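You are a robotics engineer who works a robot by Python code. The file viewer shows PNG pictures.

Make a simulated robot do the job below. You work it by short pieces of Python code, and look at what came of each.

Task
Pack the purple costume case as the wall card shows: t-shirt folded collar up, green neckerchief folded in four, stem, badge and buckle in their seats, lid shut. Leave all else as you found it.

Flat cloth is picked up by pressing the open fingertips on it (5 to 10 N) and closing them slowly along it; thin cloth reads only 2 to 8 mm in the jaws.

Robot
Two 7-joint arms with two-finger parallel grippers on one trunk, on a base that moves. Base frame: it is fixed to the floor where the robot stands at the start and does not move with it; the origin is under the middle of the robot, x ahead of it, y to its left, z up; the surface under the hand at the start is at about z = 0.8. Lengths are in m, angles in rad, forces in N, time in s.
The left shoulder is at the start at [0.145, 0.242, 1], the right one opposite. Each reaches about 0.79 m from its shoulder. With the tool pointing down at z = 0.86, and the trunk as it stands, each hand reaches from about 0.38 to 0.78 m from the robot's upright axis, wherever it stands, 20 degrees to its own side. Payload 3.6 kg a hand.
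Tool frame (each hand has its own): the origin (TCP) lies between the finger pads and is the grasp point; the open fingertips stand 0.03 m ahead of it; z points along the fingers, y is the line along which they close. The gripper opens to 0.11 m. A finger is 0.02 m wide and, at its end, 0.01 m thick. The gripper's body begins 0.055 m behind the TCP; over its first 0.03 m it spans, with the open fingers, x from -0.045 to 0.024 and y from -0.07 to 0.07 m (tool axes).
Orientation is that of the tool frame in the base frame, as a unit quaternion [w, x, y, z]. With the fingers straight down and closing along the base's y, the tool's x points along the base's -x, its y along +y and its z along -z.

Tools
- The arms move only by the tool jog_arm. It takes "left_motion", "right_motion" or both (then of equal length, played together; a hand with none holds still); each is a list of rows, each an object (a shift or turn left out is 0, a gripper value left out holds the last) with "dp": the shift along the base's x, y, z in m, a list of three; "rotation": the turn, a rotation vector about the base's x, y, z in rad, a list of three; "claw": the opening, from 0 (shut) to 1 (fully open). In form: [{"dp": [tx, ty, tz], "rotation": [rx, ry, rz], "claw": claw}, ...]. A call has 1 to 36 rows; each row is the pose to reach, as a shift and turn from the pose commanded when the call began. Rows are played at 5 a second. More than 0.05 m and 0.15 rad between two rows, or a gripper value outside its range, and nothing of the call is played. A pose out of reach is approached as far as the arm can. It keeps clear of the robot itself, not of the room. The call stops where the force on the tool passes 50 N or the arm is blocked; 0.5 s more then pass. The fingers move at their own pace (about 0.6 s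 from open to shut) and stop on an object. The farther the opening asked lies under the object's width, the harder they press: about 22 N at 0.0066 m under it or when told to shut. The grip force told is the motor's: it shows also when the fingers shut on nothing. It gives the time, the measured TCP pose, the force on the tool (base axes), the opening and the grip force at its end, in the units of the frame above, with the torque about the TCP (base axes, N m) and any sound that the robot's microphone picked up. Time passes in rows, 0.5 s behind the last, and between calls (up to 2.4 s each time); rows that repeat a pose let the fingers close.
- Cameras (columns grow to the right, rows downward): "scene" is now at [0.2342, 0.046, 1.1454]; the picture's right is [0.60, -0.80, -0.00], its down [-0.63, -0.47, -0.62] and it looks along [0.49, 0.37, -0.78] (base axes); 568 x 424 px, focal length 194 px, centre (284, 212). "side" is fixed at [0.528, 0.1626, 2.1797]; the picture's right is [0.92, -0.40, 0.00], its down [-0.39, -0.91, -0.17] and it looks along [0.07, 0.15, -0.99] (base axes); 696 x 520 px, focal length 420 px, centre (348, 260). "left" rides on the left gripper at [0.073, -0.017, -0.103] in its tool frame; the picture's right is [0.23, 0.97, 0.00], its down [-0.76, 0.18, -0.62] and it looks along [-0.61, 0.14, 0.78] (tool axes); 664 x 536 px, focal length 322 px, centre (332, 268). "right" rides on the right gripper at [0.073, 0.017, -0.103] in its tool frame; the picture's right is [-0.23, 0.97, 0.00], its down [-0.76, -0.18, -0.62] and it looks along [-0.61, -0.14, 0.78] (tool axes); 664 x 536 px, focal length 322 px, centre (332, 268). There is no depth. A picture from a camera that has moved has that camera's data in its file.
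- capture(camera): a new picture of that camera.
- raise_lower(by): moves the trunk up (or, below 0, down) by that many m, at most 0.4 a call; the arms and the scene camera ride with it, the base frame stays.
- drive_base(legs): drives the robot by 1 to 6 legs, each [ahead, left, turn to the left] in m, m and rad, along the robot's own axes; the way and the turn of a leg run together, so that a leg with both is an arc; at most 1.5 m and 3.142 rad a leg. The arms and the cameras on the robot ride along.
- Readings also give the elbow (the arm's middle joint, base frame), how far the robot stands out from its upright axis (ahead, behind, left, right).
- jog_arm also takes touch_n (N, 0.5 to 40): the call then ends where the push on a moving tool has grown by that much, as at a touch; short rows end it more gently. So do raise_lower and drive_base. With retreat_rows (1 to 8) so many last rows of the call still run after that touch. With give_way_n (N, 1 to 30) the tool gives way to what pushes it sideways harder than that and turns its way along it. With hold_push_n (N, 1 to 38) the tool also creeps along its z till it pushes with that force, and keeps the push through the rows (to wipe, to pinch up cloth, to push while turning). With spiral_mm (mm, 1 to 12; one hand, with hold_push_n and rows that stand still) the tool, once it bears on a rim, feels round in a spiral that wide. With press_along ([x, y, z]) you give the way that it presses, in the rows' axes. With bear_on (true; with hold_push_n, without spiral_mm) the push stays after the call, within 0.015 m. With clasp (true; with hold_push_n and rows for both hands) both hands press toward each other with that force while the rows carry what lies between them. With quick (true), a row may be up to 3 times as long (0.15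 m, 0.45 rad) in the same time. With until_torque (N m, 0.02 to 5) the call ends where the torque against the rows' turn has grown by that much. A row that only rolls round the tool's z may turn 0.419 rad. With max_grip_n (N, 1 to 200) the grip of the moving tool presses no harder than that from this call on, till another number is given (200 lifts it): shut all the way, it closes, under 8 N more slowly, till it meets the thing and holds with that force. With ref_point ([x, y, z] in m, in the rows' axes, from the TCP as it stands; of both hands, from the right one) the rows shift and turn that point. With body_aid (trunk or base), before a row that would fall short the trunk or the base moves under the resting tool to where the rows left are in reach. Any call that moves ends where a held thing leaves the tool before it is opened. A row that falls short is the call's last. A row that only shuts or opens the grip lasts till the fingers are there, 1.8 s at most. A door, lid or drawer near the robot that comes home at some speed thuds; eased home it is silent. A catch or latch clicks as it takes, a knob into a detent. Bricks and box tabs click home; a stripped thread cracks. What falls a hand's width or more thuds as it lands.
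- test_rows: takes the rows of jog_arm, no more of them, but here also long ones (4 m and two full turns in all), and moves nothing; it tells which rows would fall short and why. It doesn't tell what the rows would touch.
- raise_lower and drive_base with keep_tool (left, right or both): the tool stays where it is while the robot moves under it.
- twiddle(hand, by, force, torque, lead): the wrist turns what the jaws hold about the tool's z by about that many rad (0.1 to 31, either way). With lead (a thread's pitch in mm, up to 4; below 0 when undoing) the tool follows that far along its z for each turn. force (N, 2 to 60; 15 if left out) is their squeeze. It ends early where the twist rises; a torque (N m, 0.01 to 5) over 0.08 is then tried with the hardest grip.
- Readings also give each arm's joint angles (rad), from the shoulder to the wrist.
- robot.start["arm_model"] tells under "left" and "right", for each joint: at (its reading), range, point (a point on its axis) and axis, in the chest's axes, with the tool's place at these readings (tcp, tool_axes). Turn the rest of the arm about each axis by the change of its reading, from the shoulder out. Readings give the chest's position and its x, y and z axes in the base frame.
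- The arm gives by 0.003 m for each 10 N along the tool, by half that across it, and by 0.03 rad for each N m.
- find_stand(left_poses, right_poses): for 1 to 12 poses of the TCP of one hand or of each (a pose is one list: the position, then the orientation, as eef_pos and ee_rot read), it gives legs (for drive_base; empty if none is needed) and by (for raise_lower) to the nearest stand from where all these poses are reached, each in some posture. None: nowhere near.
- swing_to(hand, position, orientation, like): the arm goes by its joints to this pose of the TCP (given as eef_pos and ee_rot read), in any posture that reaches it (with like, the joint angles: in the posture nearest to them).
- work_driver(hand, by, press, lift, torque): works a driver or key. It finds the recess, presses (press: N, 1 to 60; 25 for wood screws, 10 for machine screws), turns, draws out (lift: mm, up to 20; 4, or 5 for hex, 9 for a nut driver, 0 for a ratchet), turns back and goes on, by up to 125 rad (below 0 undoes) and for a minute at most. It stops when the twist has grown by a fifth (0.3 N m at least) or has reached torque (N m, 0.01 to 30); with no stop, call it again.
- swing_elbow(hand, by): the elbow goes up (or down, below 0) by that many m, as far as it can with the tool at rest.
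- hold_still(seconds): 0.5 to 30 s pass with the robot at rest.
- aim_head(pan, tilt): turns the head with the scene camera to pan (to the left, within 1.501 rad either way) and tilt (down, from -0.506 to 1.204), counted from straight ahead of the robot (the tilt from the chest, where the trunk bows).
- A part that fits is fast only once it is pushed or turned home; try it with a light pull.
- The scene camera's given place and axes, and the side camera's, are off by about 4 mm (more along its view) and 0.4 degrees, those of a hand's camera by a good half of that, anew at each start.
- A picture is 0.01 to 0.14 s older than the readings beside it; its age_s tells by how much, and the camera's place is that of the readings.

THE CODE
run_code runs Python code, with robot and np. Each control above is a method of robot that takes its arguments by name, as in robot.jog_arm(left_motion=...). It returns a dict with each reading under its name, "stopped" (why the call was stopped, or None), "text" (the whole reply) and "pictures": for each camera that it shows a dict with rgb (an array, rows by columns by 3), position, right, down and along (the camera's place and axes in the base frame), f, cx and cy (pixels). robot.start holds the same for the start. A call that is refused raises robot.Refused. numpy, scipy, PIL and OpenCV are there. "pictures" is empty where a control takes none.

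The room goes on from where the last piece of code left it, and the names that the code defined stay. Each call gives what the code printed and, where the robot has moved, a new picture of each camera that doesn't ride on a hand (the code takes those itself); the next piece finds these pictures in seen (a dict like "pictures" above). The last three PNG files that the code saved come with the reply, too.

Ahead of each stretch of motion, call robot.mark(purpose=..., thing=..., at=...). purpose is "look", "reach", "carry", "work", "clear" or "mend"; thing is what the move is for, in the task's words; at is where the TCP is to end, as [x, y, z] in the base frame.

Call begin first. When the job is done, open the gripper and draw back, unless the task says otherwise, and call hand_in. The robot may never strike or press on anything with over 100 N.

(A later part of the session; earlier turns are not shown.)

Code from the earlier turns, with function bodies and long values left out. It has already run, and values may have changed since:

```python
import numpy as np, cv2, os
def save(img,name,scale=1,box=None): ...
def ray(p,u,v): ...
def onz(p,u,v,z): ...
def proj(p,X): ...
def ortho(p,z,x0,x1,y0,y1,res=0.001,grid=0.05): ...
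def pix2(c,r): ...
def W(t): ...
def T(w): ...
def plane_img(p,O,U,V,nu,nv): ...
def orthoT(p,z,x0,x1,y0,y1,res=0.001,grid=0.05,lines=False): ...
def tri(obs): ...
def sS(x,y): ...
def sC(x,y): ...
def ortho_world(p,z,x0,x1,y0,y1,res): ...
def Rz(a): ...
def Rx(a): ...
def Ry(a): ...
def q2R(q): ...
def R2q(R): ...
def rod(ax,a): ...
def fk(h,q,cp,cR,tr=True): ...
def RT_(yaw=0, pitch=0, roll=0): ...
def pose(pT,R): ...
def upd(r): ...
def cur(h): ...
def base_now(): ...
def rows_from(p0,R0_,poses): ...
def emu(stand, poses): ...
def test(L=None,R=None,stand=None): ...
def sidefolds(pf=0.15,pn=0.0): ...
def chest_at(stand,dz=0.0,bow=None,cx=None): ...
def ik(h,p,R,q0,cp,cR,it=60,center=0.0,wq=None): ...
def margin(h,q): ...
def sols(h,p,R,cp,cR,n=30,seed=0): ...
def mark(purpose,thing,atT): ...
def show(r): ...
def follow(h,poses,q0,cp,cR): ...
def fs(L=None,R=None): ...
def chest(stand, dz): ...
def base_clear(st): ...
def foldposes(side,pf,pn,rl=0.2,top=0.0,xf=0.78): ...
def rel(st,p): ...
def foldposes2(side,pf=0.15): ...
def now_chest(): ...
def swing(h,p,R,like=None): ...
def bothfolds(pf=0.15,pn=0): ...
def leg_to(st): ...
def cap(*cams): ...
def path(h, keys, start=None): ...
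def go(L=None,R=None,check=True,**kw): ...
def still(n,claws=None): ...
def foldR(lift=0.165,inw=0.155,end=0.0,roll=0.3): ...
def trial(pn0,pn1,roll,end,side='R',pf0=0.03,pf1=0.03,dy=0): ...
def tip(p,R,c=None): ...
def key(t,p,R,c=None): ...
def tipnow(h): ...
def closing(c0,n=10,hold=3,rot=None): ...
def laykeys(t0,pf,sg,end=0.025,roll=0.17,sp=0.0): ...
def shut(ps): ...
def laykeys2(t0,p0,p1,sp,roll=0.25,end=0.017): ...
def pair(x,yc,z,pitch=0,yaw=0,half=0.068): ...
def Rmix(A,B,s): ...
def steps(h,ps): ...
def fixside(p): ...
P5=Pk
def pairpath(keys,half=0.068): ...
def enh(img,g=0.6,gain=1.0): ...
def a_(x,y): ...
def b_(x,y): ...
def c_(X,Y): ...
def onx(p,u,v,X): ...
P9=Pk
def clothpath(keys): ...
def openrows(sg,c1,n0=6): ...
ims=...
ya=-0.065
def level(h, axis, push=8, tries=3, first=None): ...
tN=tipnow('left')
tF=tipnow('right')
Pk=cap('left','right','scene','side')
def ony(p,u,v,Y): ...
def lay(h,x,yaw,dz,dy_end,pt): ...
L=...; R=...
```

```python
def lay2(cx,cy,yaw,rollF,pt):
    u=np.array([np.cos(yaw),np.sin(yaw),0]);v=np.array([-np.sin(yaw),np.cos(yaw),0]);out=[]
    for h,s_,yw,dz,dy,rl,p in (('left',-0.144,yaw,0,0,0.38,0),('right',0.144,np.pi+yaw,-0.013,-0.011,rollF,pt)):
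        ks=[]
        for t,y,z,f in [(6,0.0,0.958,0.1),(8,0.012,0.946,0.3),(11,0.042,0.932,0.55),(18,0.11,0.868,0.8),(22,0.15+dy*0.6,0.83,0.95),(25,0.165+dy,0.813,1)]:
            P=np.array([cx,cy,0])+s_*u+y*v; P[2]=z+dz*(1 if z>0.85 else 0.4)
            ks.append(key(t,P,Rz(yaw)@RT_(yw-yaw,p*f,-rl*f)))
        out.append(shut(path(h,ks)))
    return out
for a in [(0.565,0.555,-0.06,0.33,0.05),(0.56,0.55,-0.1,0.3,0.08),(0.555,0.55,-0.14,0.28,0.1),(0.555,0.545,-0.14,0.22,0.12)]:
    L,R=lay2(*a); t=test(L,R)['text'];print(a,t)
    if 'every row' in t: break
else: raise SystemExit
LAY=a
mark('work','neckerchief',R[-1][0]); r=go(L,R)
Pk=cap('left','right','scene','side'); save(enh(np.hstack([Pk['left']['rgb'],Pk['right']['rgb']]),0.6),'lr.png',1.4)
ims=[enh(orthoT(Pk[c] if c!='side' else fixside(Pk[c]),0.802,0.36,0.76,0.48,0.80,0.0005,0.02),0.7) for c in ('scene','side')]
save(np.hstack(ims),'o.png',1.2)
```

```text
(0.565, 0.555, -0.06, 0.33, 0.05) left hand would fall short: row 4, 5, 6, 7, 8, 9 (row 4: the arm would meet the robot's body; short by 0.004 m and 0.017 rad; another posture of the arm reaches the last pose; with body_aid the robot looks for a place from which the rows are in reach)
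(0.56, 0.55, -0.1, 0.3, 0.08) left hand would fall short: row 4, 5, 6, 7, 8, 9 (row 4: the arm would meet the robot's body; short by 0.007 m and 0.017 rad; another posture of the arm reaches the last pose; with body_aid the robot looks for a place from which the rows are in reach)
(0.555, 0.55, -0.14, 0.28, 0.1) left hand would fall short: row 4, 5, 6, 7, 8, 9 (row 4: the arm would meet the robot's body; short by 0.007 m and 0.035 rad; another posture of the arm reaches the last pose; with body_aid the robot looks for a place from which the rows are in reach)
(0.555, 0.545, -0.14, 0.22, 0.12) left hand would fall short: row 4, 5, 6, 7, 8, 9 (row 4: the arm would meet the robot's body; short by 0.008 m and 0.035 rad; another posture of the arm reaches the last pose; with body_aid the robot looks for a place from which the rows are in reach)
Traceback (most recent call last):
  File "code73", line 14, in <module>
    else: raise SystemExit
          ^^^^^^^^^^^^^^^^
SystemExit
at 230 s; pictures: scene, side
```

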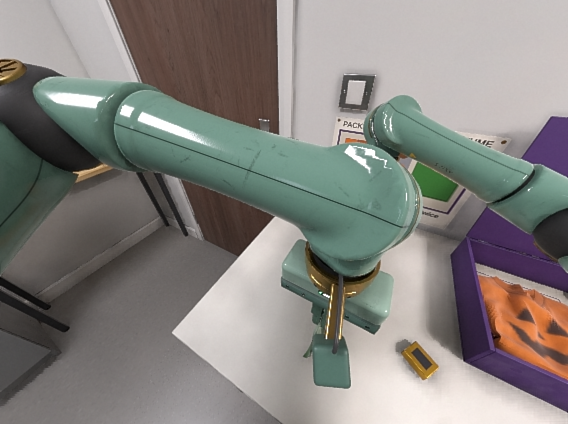

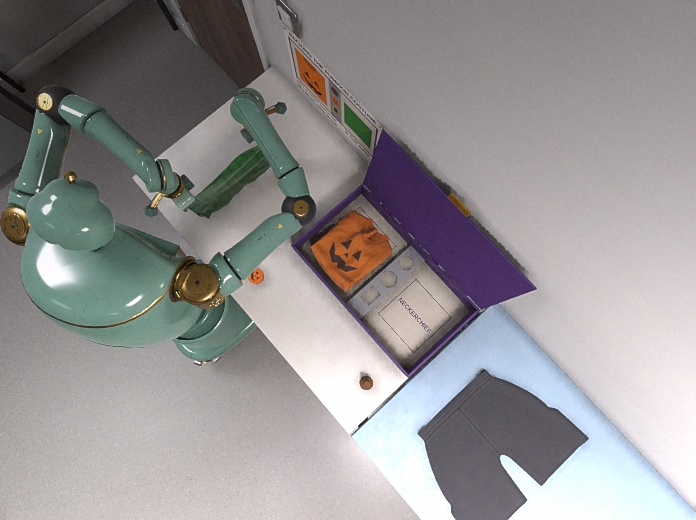

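```python
found=None
for a in [(0.578,0.555,-0.1,0.3,0.08),(0.575,0.555,-0.14,0.3,0.08),(0.575,0.555,-0.14,0.25,0.12),(0.58,0.545,-0.16,0.25,0.12),(0.58,0.545,-0.2,0.25,0.12)]:
    L,R=lay2(*a); t=test(L,R)['text'];print(a,t[:120])
    if 'every row' in t: found=a;break
if found:
    LAY=a
    mark('work','neckerchief',R[-1][0]); r=go(L,R)
    Pk=cap('left','right','scene','side'); save(enh(np.hstack([Pk['left']['rgb'],Pk['right']['rgb']]),0.6),'lr.png',1.4)
    ims=[enh(orthoT(Pk[c] if c!='side' else fixside(Pk[c]),0.802,0.36,0.78,0.48,0.80,0.0005,0.02),0.7) for c in ('scene','side')]
    save(np.hstack(ims),'o.png',1.2)
```

```text
(0.578, 0.555, -0.1, 0.3, 0.08) every row is in reach
t 235.1 stopped None
left [0.452 0.745 0.84 ] F [-0.2  0.1  0.3] w 0.002 g 21.8 q [ 1.46  0.71 -1.56  2.04  1.99 -1.48  1.11] elb [0.245 1.009 1.044]
right [0.736 0.703 0.836] F [ 0.4 -0.4  0. ] w 0.0022 g 21.1 q [ 1.53 -0.17 -1.33  0.44  1.76 -2.13 -1.21] elb [0.57  0.518 1.057]
["left joints allow a turn about the tool's z of: [4.363, -2.618]", "right joints allow a turn about the tool's z of: [4.189, -1.745]"]
at 235 s; pictures: scene, side, lr.png, o.png
```

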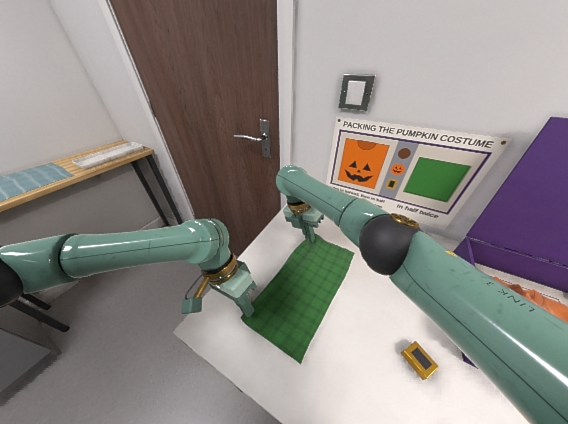

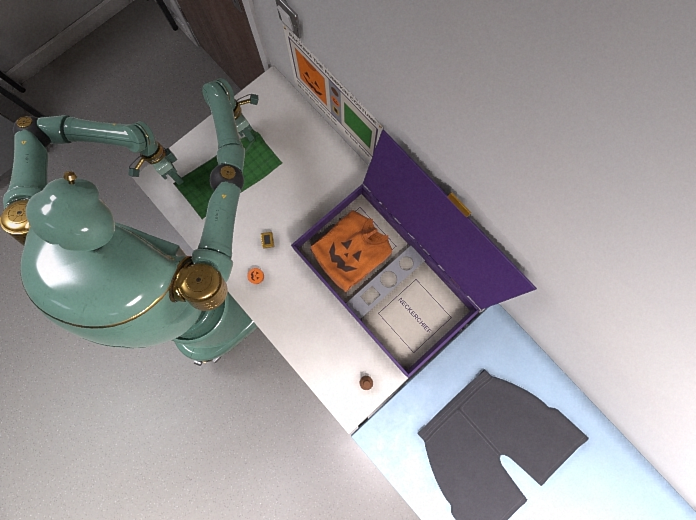

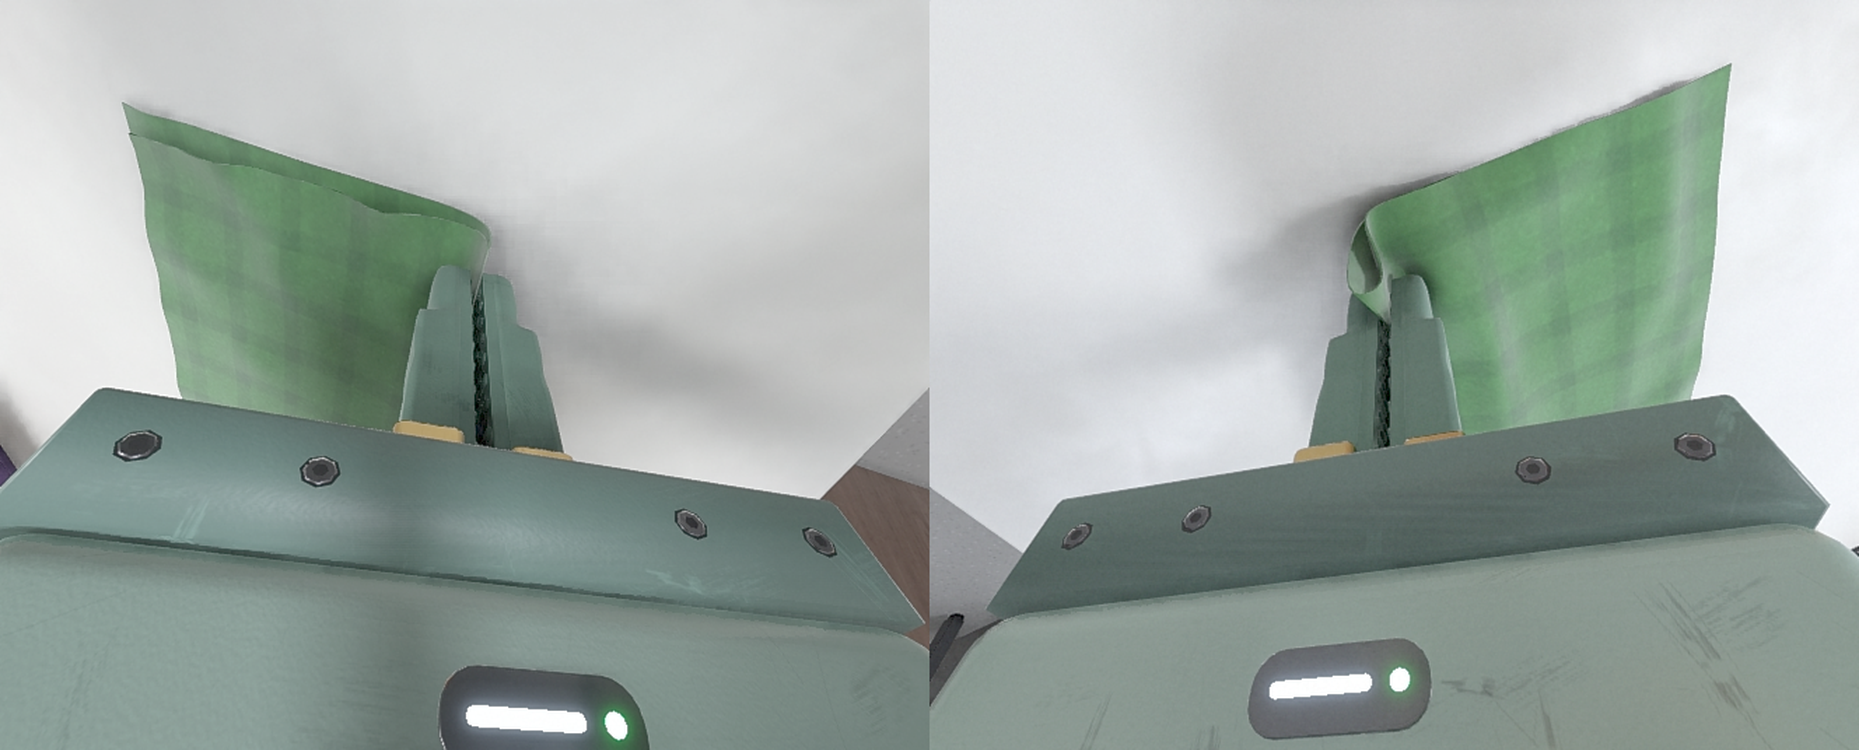

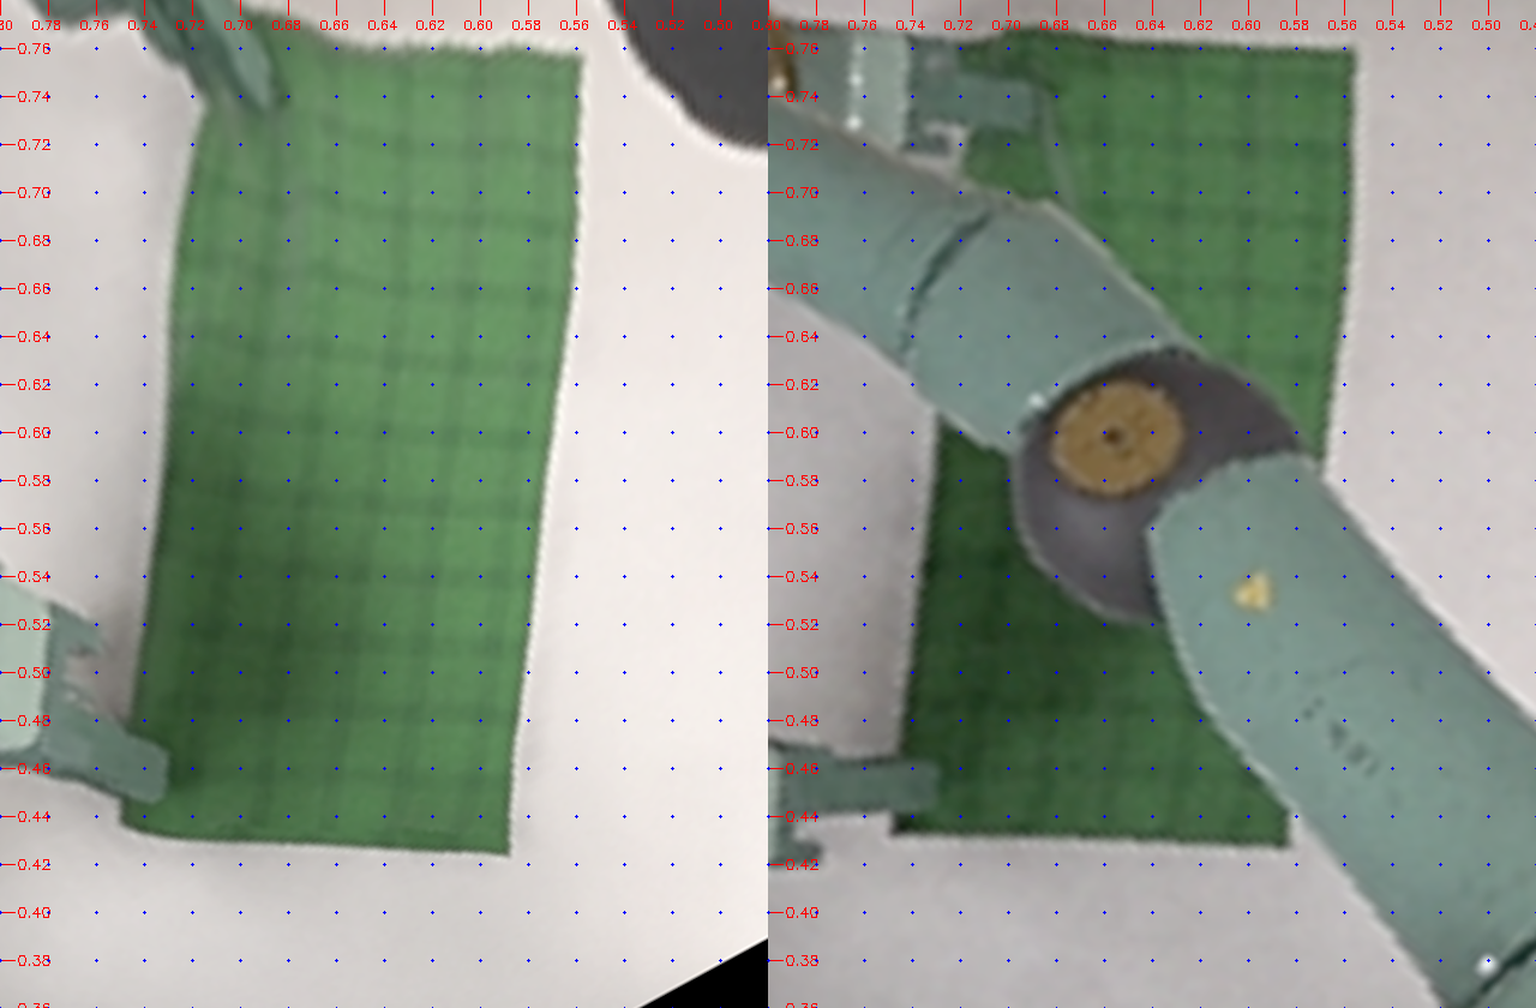

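```python
ya=-0.095
a=tipnow('left');b=tipnow('right');Ra=cur('left')[1];Rb=cur('right')[1]
gL,gR=pair(0.594,0.6505,0.845,0,ya,half=0.06)
L=path('left',[key(3,a+[0,0,0.002],Ra,0.26),key(6,a+[0,0.012,0.04],Ra,0.4),(15,[0.515,0.745,0.91],Rmix(Ra,gL[1],0.55),0.57),(24,gL[0],gL[1],None)])
R=path('right',[key(3,b+[0,0,0.002],Rb,0.26),key(6,b+[-0.003,0.006,0.045],Rb,0.4),(15,[0.675,0.61,0.91],Rmix(Rb,gR[1],0.55),0.57),(24,gR[0],gR[1],None)])
print(steps('left',L),steps('right',R),min(np.linalg.norm(l[0]-r_[0]) for l,r_ in zip(L,R)))
mark('clear','neckerchief',R[5][0]); r=go(L,R)
if r:
    Pk=cap('left','right','scene','side')
    ims=[enh(orthoT(Pk[c] if c!='side' else fixside(Pk[c]),z,0.39,0.79,0.53,0.78,0.00055,0.02),0.7) for c,z in (('scene',0.802),('side',0.802),('left',0.804),('right',0.801))]
    save(np.hstack(ims),'o.png',1.05)
```

```text
(np.float64(0.017689042505852303), np.float64(0.1304139600593846)) (np.float64(0.01937208272590175), np.float64(0.1286984380161563)) 0.11999999999999993
t 240.8 stopped None
left [0.6   0.71  0.875] F [-0.7 -0.2  0.1] w 0.061 g 0.0 q [ 1.52  0.15 -1.41  1.46  1.99 -2.05 -0.19] elb [0.377 0.893 1.048]
right [0.588 0.591 0.875] F [ 1.  -0.1  0.4] w 0.063 g 0.0 q [ 1.6   0.58 -1.56  2.    2.   -1.89  1.04] elb [0.658 0.31  1.075]
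["left joints allow a turn about the tool's z of: [3.142, -4.014]", "right joints allow a turn about the tool's z of: [2.094, -4.538]"]
at 241 s; pictures: scene, side, o.png
```

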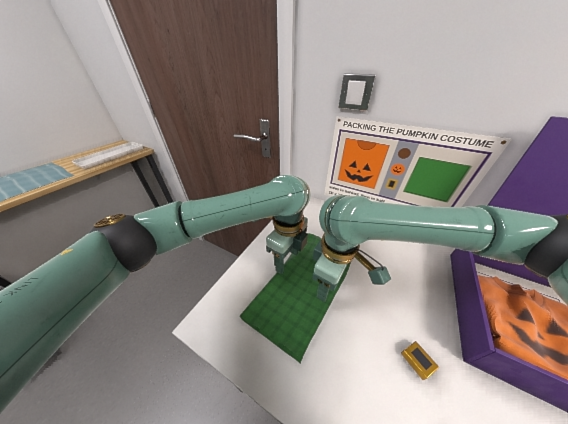

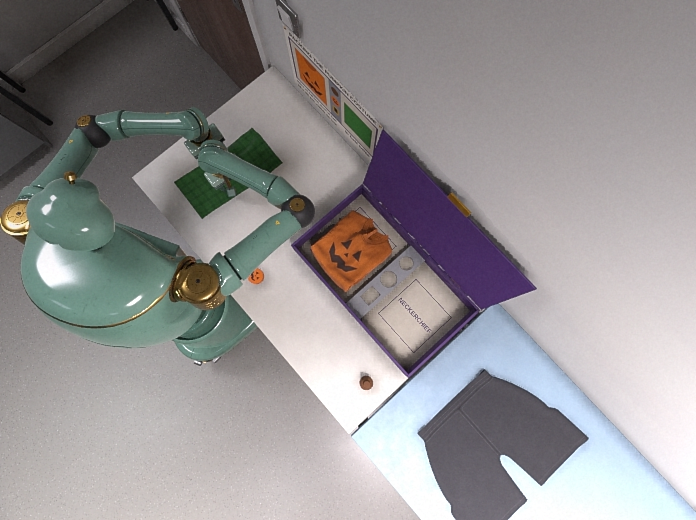

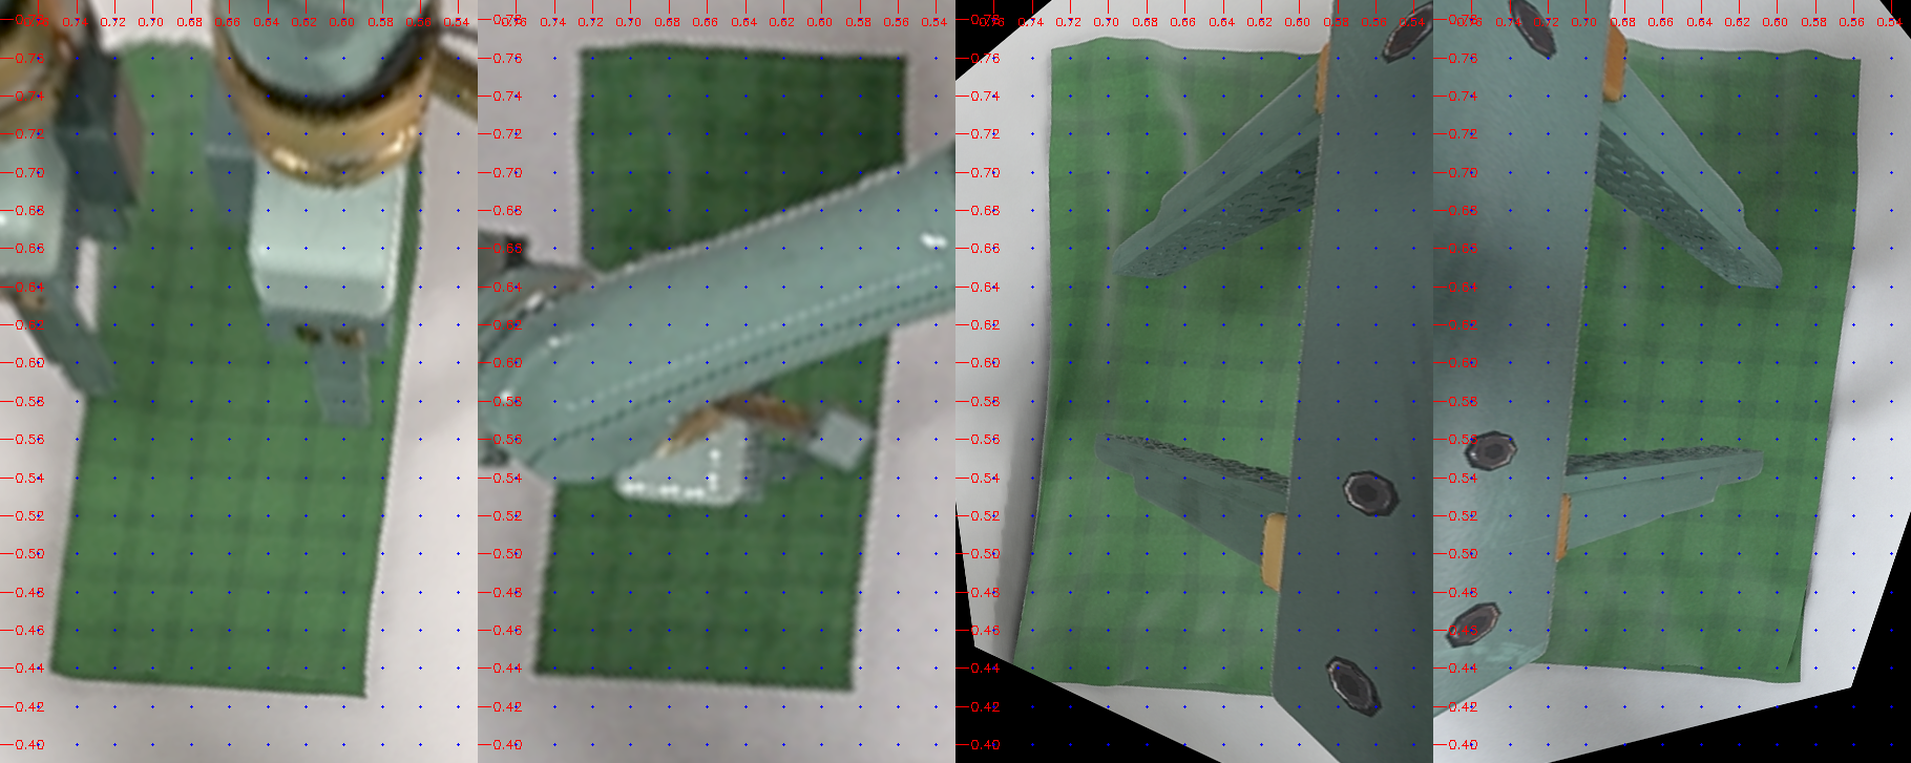

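```python
ya=-0.05
gL,gR=pair(0.598,0.6495,0.810,0,ya,half=0.0585)
L=path('left',[(6,gL[0]+[0,0,0.002],gL[1],0.55)]);R=path('right',[(6,gR[0]-[0,0,0.002],gR[1],0.55)])
mark('reach','neckerchief',R[-1][0]);r=go(L,R)
if r:
    mark('work','neckerchief',R[-1][0]-[0,0,0.008])
    r=show(robot.jog_arm(left_motion=still(8),right_motion=still(8),hold_push_n=8))
    for h in ('left','right'):
        F=T(r[h+'_contact_force']);tq=T(r[h+'_torque']);m=tq-np.cross(0.03*cur(h)[1][:,2],F); print(h,tipnow(h),tq,'lever',m/F[2])
```

```text
t 242.4 stopped None
left [0.601 0.709 0.842] F [-0.3 -0.1  0.1] w 0.061 g 0.1 q [ 1.46  0.13 -1.43  1.43  1.89 -1.98 -0.2 ] elb [0.374 0.887 1.028]
right [0.595 0.592 0.839] F [ 0.7 -0.1  0.3] w 0.0602 g 0.1 q [ 1.51  0.57 -1.57  1.94  1.9  -1.85  0.94] elb [0.653 0.309 1.051]
["left joints allow a turn about the tool's z of: [2.967, -3.84]", "right joints allow a turn about the tool's z of: [2.094, -4.363]"]
t 244.1 stopped None
left [0.601 0.708 0.832] F [-1.5  0.7  8.8] w 0.0608 g 0.1 q [ 1.44  0.13 -1.43  1.41  1.86 -1.96 -0.22] elb [0.372 0.885 1.022]
right [0.595 0.592 0.829] F [ 0.3 -1.   7.1] w 0.0602 g 0.1 q [ 1.49  0.57 -1.57  1.93  1.87 -1.83  0.92] elb [0.651 0.309 1.044]
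left [0.601 0.708 0.802] [ 0.016 -0.016  0.03 ] lever [-0.001 -0.007  0.003]
right [0.595 0.592 0.799] [-0.022  0.06  -0.01 ] lever [ 0.001  0.01  -0.001]
at 244 s; pictures: scene, side
```

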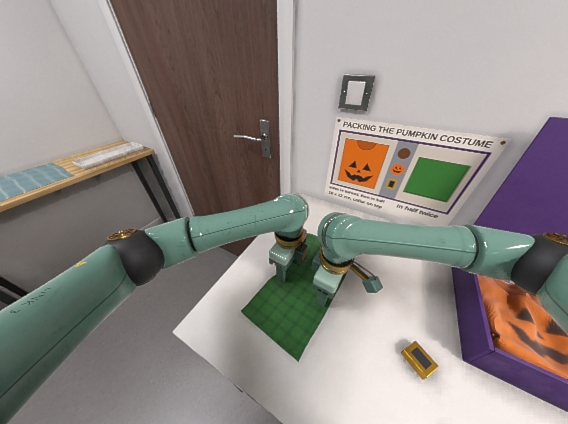

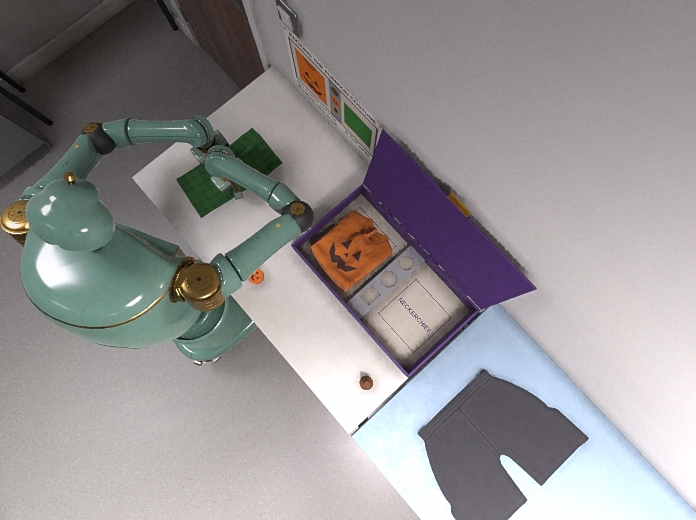

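```python
r=show(robot.jog_arm(left_motion=closing(0.55,10,1)[1:],right_motion=closing(0.55,10,1)[1:],hold_push_n=8))
Pk=cap('left','right','scene'); save(enh(np.hstack([Pk['left']['rgb'][20:380,140:560],Pk['right']['rgb'][20:380,110:530]]),0.6),'lr.png',2.2)
save(enh(Pk['scene']['rgb'],0.7),'z3.png',6,(220,190,400,380))
```

```text
t 252.5 stopped None
left [0.601 0.708 0.832] F [-2.1  0.2  7.9] w 0.005 g 4.0 q [ 1.43  0.13 -1.43  1.42  1.85 -1.96 -0.22] elb [0.372 0.886 1.021]
right [0.595 0.592 0.829] F [ 2.1 -0.2  7.9] w 0.0073 g 6.0 q [ 1.49  0.57 -1.57  1.94  1.85 -1.83  0.92] elb [0.651 0.308 1.044]
at 253 s; pictures: scene, side, lr.png, z3.png
```

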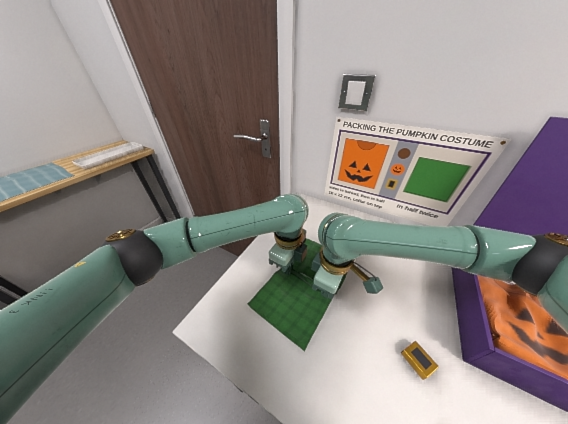

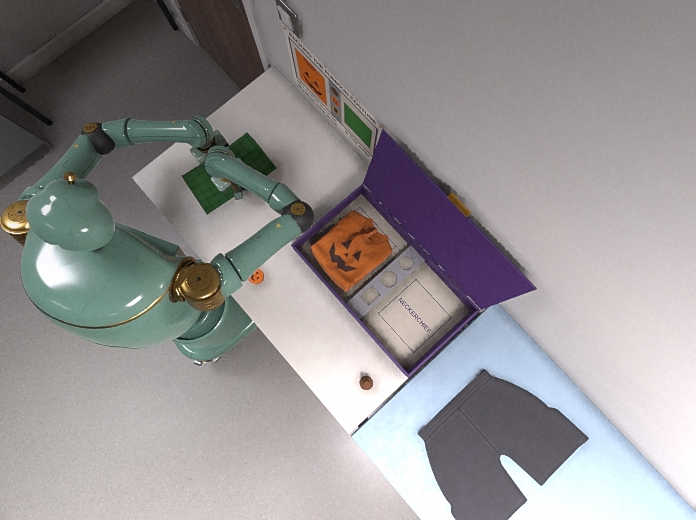

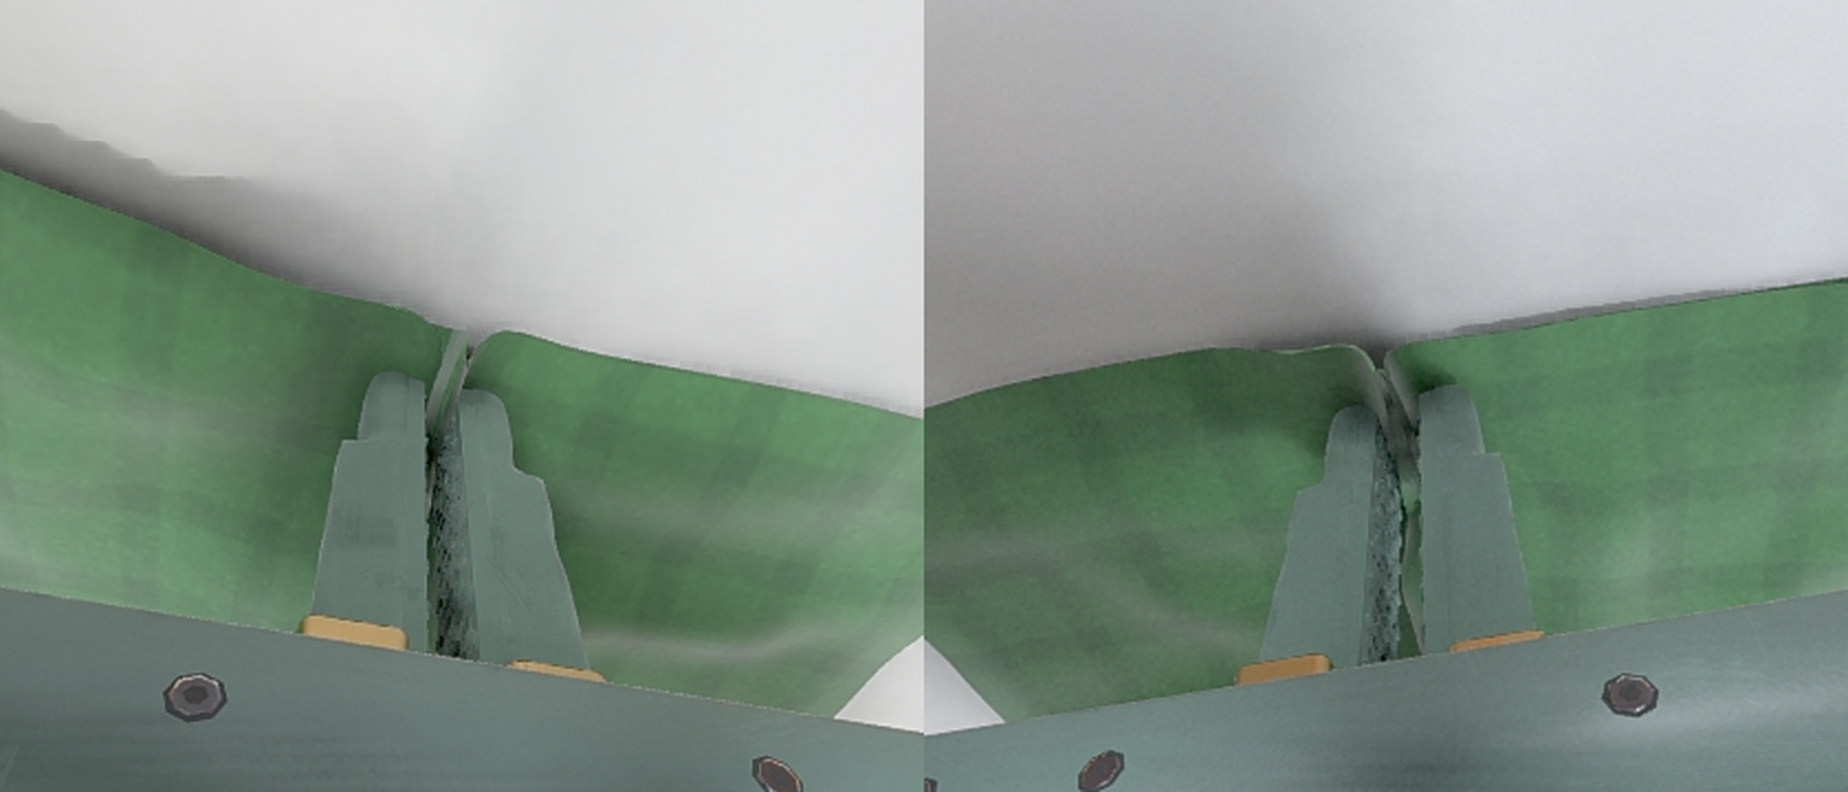

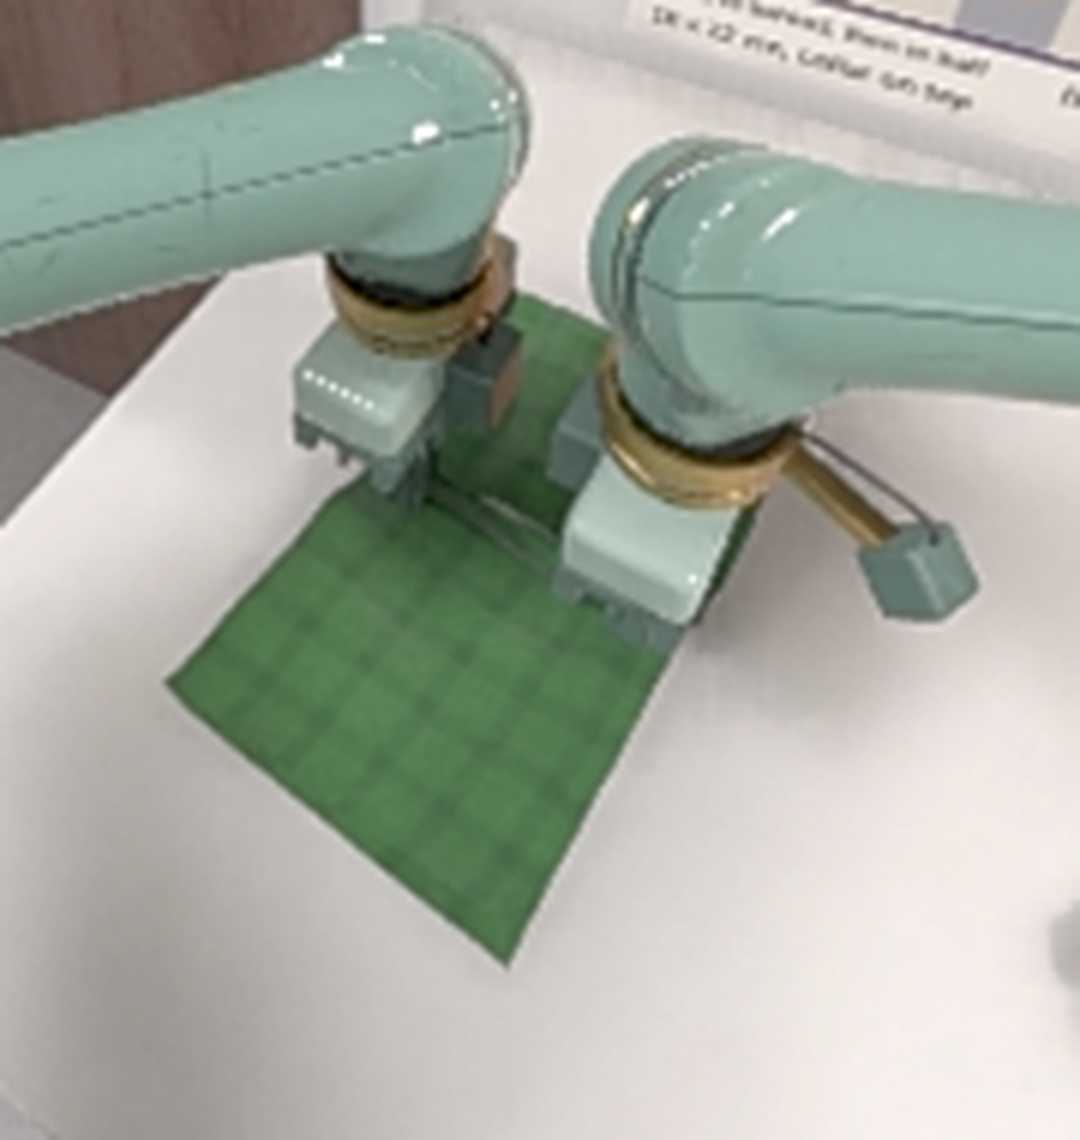

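```python
ims=[orthoT(P5['scene'],0.806,0.56,0.92,-0.28,0.08,0.0006,0.02),orthoT(fixside(Pk['side'] if 'side' in Pk else seen['side']),0.806,0.56,0.92,-0.28,0.08,0.0006,0.02),orthoT(P9['right'],0.806,0.56,0.92,-0.28,0.08,0.0006,0.02)]
save(np.hstack(ims),'o.png')
H=0.059
for st in [(0.10,-0.10,0),(0.10,-0.05,-0.1),(0.15,0.05,-0.25),(0.17,0.08,-0.3),(0.17,0.08,-0.15)]:
    seq=[pair(0.598,0.6495,0.98,0,ya,H),pair(0.59,0.66,1.05,0.1,0.3,H)]+[emu(st,pair(*k,H)) for k in [(0.66,-0.13,1.05,0.2,0),(0.835,-0.13,0.95,0.4,0),(0.75,-0.13,0.885,0.35,0),(0.68,-0.13,0.817,0.3,0),(0.665,-0.13,0.91,0.1,0)]]
    print(st,round(base_clear(np.array(st)),3),test([s_[0] for s_ in seq],[s_[1] for s_ in seq])['text'][:260])
```

```text
(0.1, -0.1, 0) 0.02 every row is in reach
(0.1, -0.05, -0.1) 0.036 every row is in reach
(0.15, 0.05, -0.25) 0.034 every row is in reach
(0.17, 0.08, -0.3) 0.04 every row is in reach
(0.17, 0.08, -0.15) 0.026 every row is in reach
at 253 s; pictures: scene, side, o.png
```

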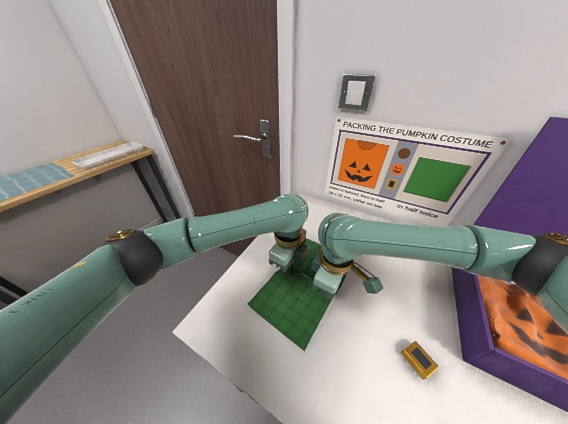

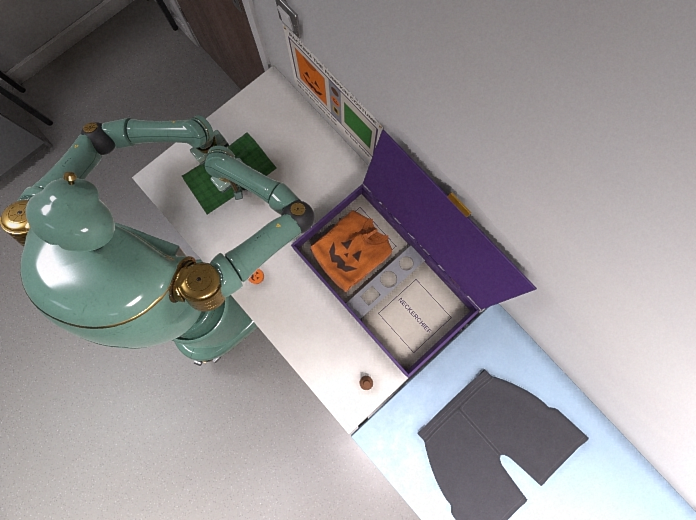

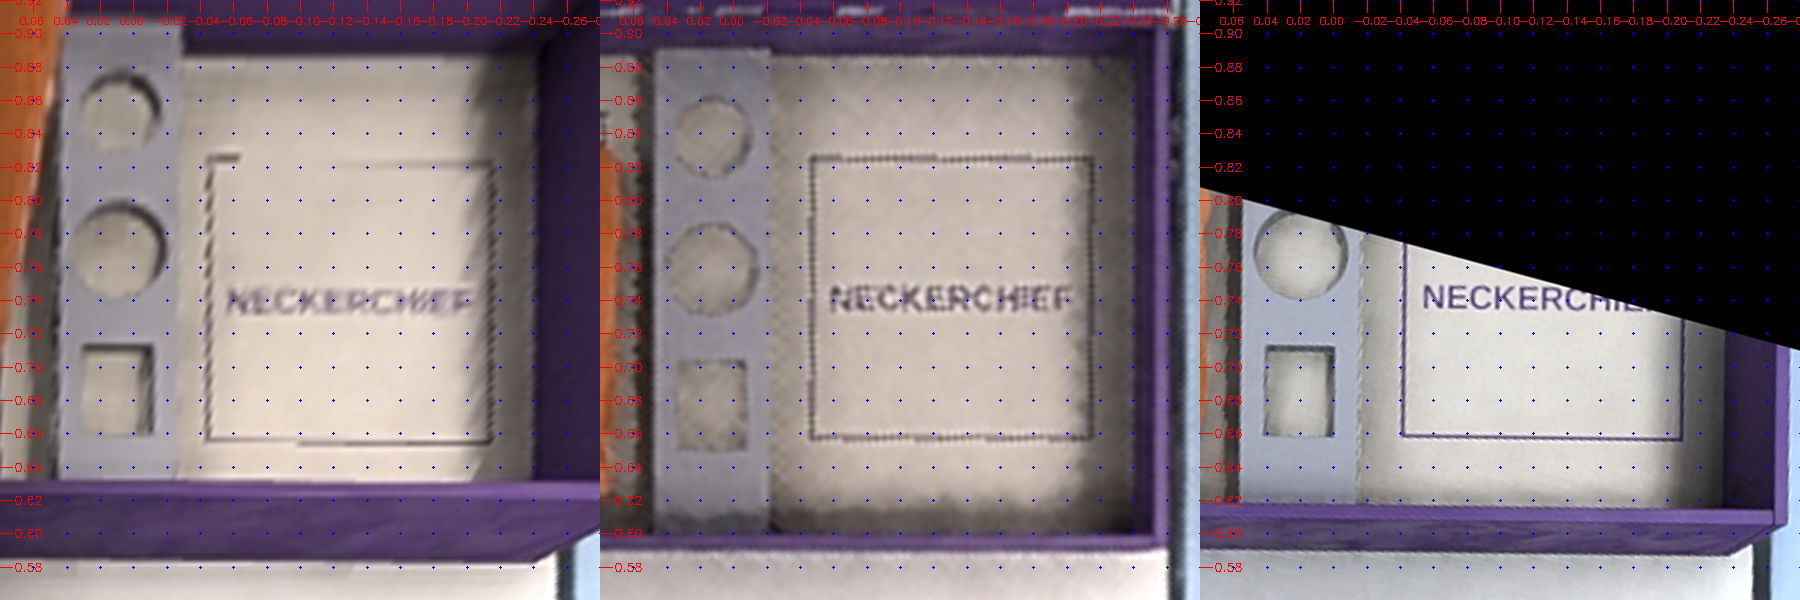

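```python
import inspect
print(base_now(), tipnow('left'), tipnow('right'))
PB=cap('left','right','scene','side')
save(enh(PB['left']['rgb'],0.8),'a.png',1.3)
save(enh(PB['right']['rgb'],0.8),'b.png',1.3)
save(PB['side']['rgb'],'c.png',1.5)
```

```text
(np.float64(0.15039210645919007), np.float64(0.4761727252948951), np.float64(0.4948594176330433)) [0.601 0.708 0.802] [0.595 0.592 0.799]
at 253 s; pictures: a.png, b.png, c.png
```

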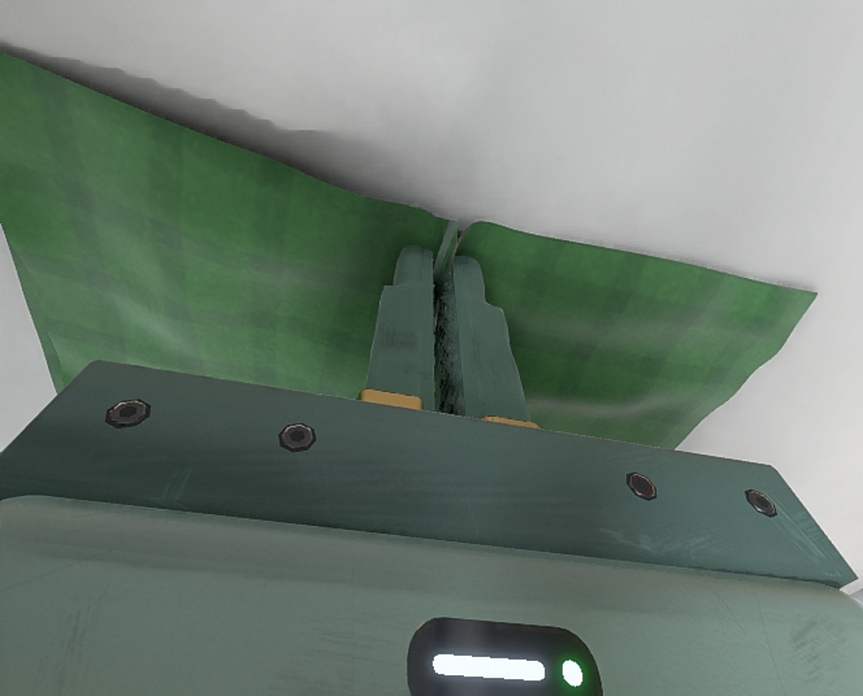

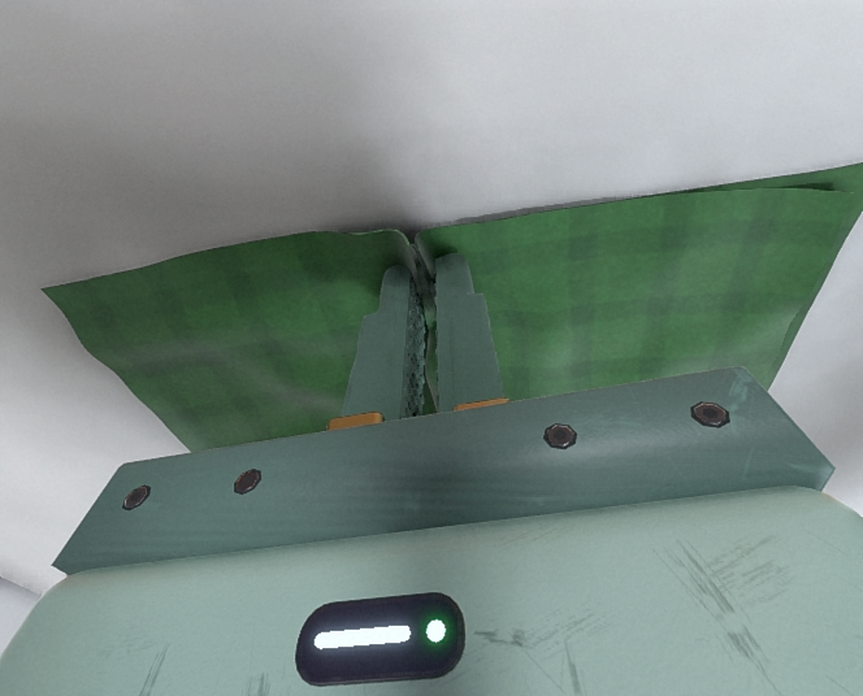

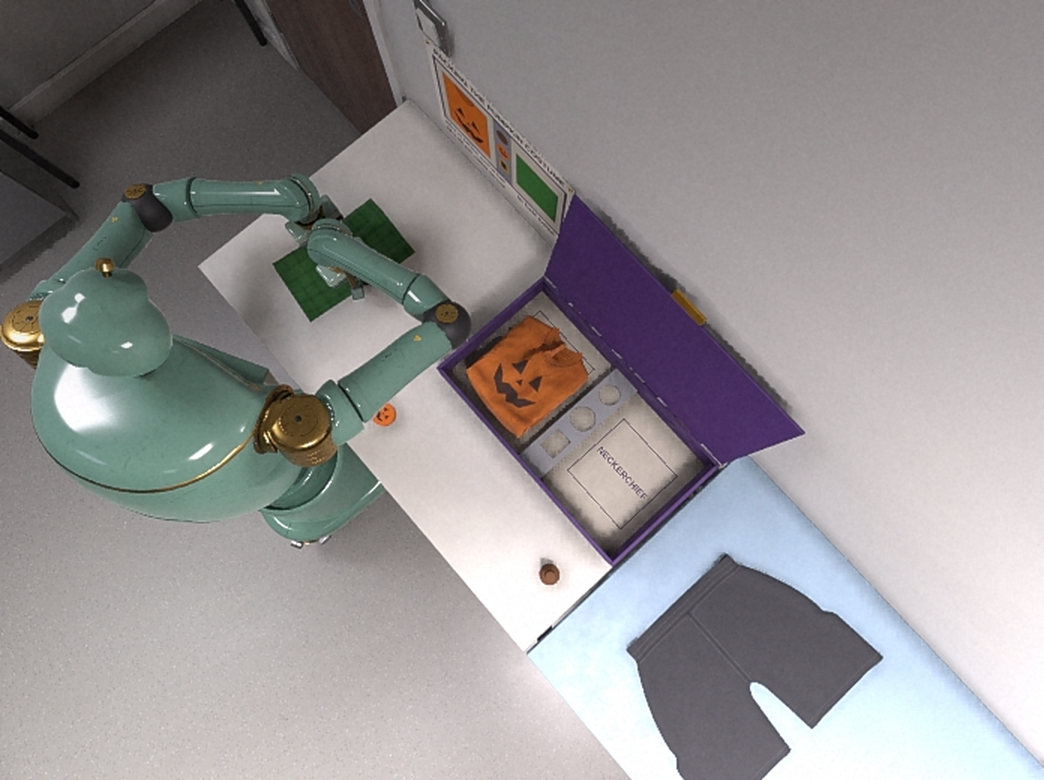

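```python
print(H,ya)
keys=[(3,0.598,0.6495,0.809,0,ya),(10,0.598,0.6495,0.875,0,ya),(17,0.598,0.6495,0.965,0.02,ya+0.03),(28,0.61,0.62,1.05,0.12,0.495+0.1)]
L,R=pairpath(keys,H)
L,R=shut(L),shut(R)
print(steps('left',L),steps('right',R))
for a in (L,R): print([np.round(p+0.03*Rr[:,2],3).tolist() for p,Rr,c in a[:5]])
print(test(L,R)['text'])
b0=np.array(base_now())
for S in [(0.17,0.08,-0.15),(0.17,0.08,-0.2),(0.16,0.08,-0.15)]:
    lg=leg_to(S); out=[]
    for s in np.linspace(0,1,11):
        t=lg[2]*s; k=np.sinc(t/2/np.pi); d=Rz(b0[2]+t/2)[:2,:2]@np.array(lg[:2])*s*k
        st=(b0[0]+d[0],b0[1]+d[1],b0[2]+t); out.append((np.round(st,3).tolist(),np.round(base_clear(st),3)))
    print(S,lg); print(out)
```

```text
0.059 -0.05
(np.float64(0.0140889471853106), np.float64(0.07832698527702878)) (np.float64(0.014085248105112635), np.float64(0.07832706901954486))
[[0.601, 0.708, 0.803], [0.601, 0.708, 0.806], [0.601, 0.708, 0.809], [0.601, 0.708, 0.814], [0.601, 0.708, 0.821]]
[[0.595, 0.592, 0.801], [0.595, 0.591, 0.805], [0.595, 0.591, 0.809], [0.595, 0.591, 0.815], [0.595, 0.591, 0.822]]
every row is in reach
(0.17, 0.08, -0.15) [-0.04951022453681344, -0.40056661006800726, -0.6448594176330433]
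[([0.15, 0.476, 0.495], np.float64(0.115)), ([0.164, 0.438, 0.43], np.float64(0.121)), ([0.175, 0.399, 0.366], np.float64(0.14)), ([0.183, 0.36, 0.301], np.float64(0.169)), ([0.189, 0.32, 0.237], np.float64(0.206)), ([0.192, 0.28, 0.172], np.float64(0.234)), ([0.193, 0.239, 0.108], np.float64(0.186)), ([0.191, 0.199, 0.043], np.float64(0.138)), ([0.187, 0.159, -0.021], np.float64(0.093)), ([0.18, 0.119, -0.086], np.float64(0.054)), ([0.17, 0.08, -0.15], np.float64(0.026))]
(0.17, 0.08, -0.2) [-0.03959281815078623, -0.4028102618258435, -0.6948594176330434]
[([0.15, 0.476, 0.495], np.float64(0.115)), ([0.165, 0.438, 0.425], np.float64(0.12)), ([0.176, 0.4, 0.356], np.float64(0.139)), ([0.185, 0.36, 0.286], np.float64(0.168)), ([0.192, 0.32, 0.217], np.float64(0.206)), ([0.195, 0.28, 0.147], np.float64(0.231)), ([0.196, 0.239, 0.078], np.float64(0.182)), ([0.193, 0.199, 0.008], np.float64(0.133)), ([0.188, 0.159, -0.061], np.float64(0.089)), ([0.181, 0.119, -0.131], np.float64(0.052)), ([0.17, 0.08, -0.2], np.float64(0.029))]
(0.16, 0.08, -0.15) [-0.059534724551093876, -0.3988207514303811, -0.6448594176330433]
[([0.15, 0.476, 0.495], np.float64(0.115)), ([0.163, 0.438, 0.43], np.float64(0.122)), ([0.173, 0.399, 0.366], np.float64(0.142)), ([0.18, 0.359, 0.301], np.float64(0.171)), ([0.185, 0.319, 0.237], np.float64(0.208)), ([0.187, 0.279, 0.172], np.float64(0.234)), ([0.187, 0.239, 0.108], np.float64(0.186)), ([0.184, 0.198, 0.043], np.float64(0.138)), ([0.179, 0.158, -0.021], np.float64(0.094)), ([0.171, 0.119, -0.086], np.float64(0.057)), ([0.16, 0.08, -0.15], np.float64(0.033))]
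at 253 s; pictures: scene, side
```

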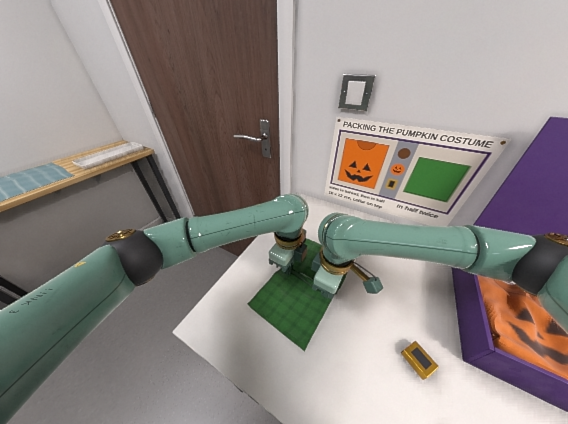

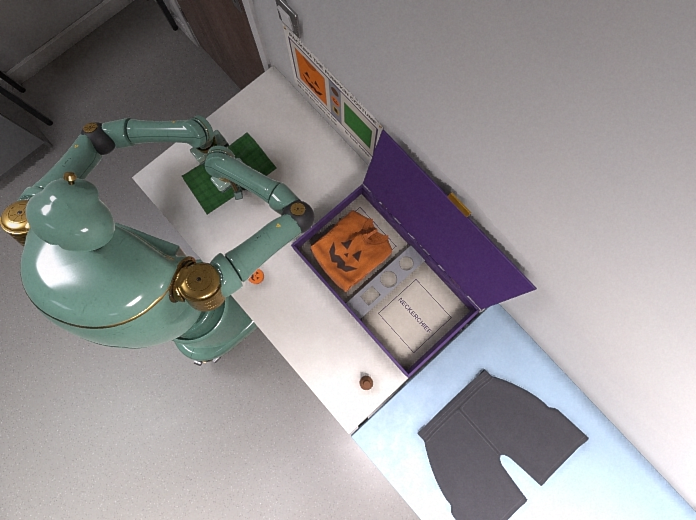

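```python
mark('work','green neckerchief (second fold, lifted by its middle)',[0.61,0.62,1.08])
r=go(L,R)
PB=cap('left','right','scene','side')
save(enh(PB['left']['rgb'],0.8),'a.png',1.2)
save(enh(PB['right']['rgb'],0.8),'b.png',1.2)
save(enh(PB['scene']['rgb'],0.8),'c.png',2)
```

```text
t 258.7 stopped None
left [0.574 0.669 1.076] F [-0.3 -0.2 -0.1] w 0.0028 g 22.2 q [ 2.1   0.15 -1.49  1.6   2.45 -1.98  0.65] elb [0.37  0.891 1.223]
right [0.64  0.571 1.077] F [ 0.5 -0.1  0.1] w 0.0059 g 2.5 q [ 2.01  0.62 -1.39  1.87  2.6  -2.34  0.48] elb [0.654 0.295 1.19 ]
["left joints allow a turn about the tool's z of: [4.189, -2.967]", "right joints allow a turn about the tool's z of: [3.491, -3.84]"]
at 259 s; pictures: scene, side, a.png, b.png, c.png
```

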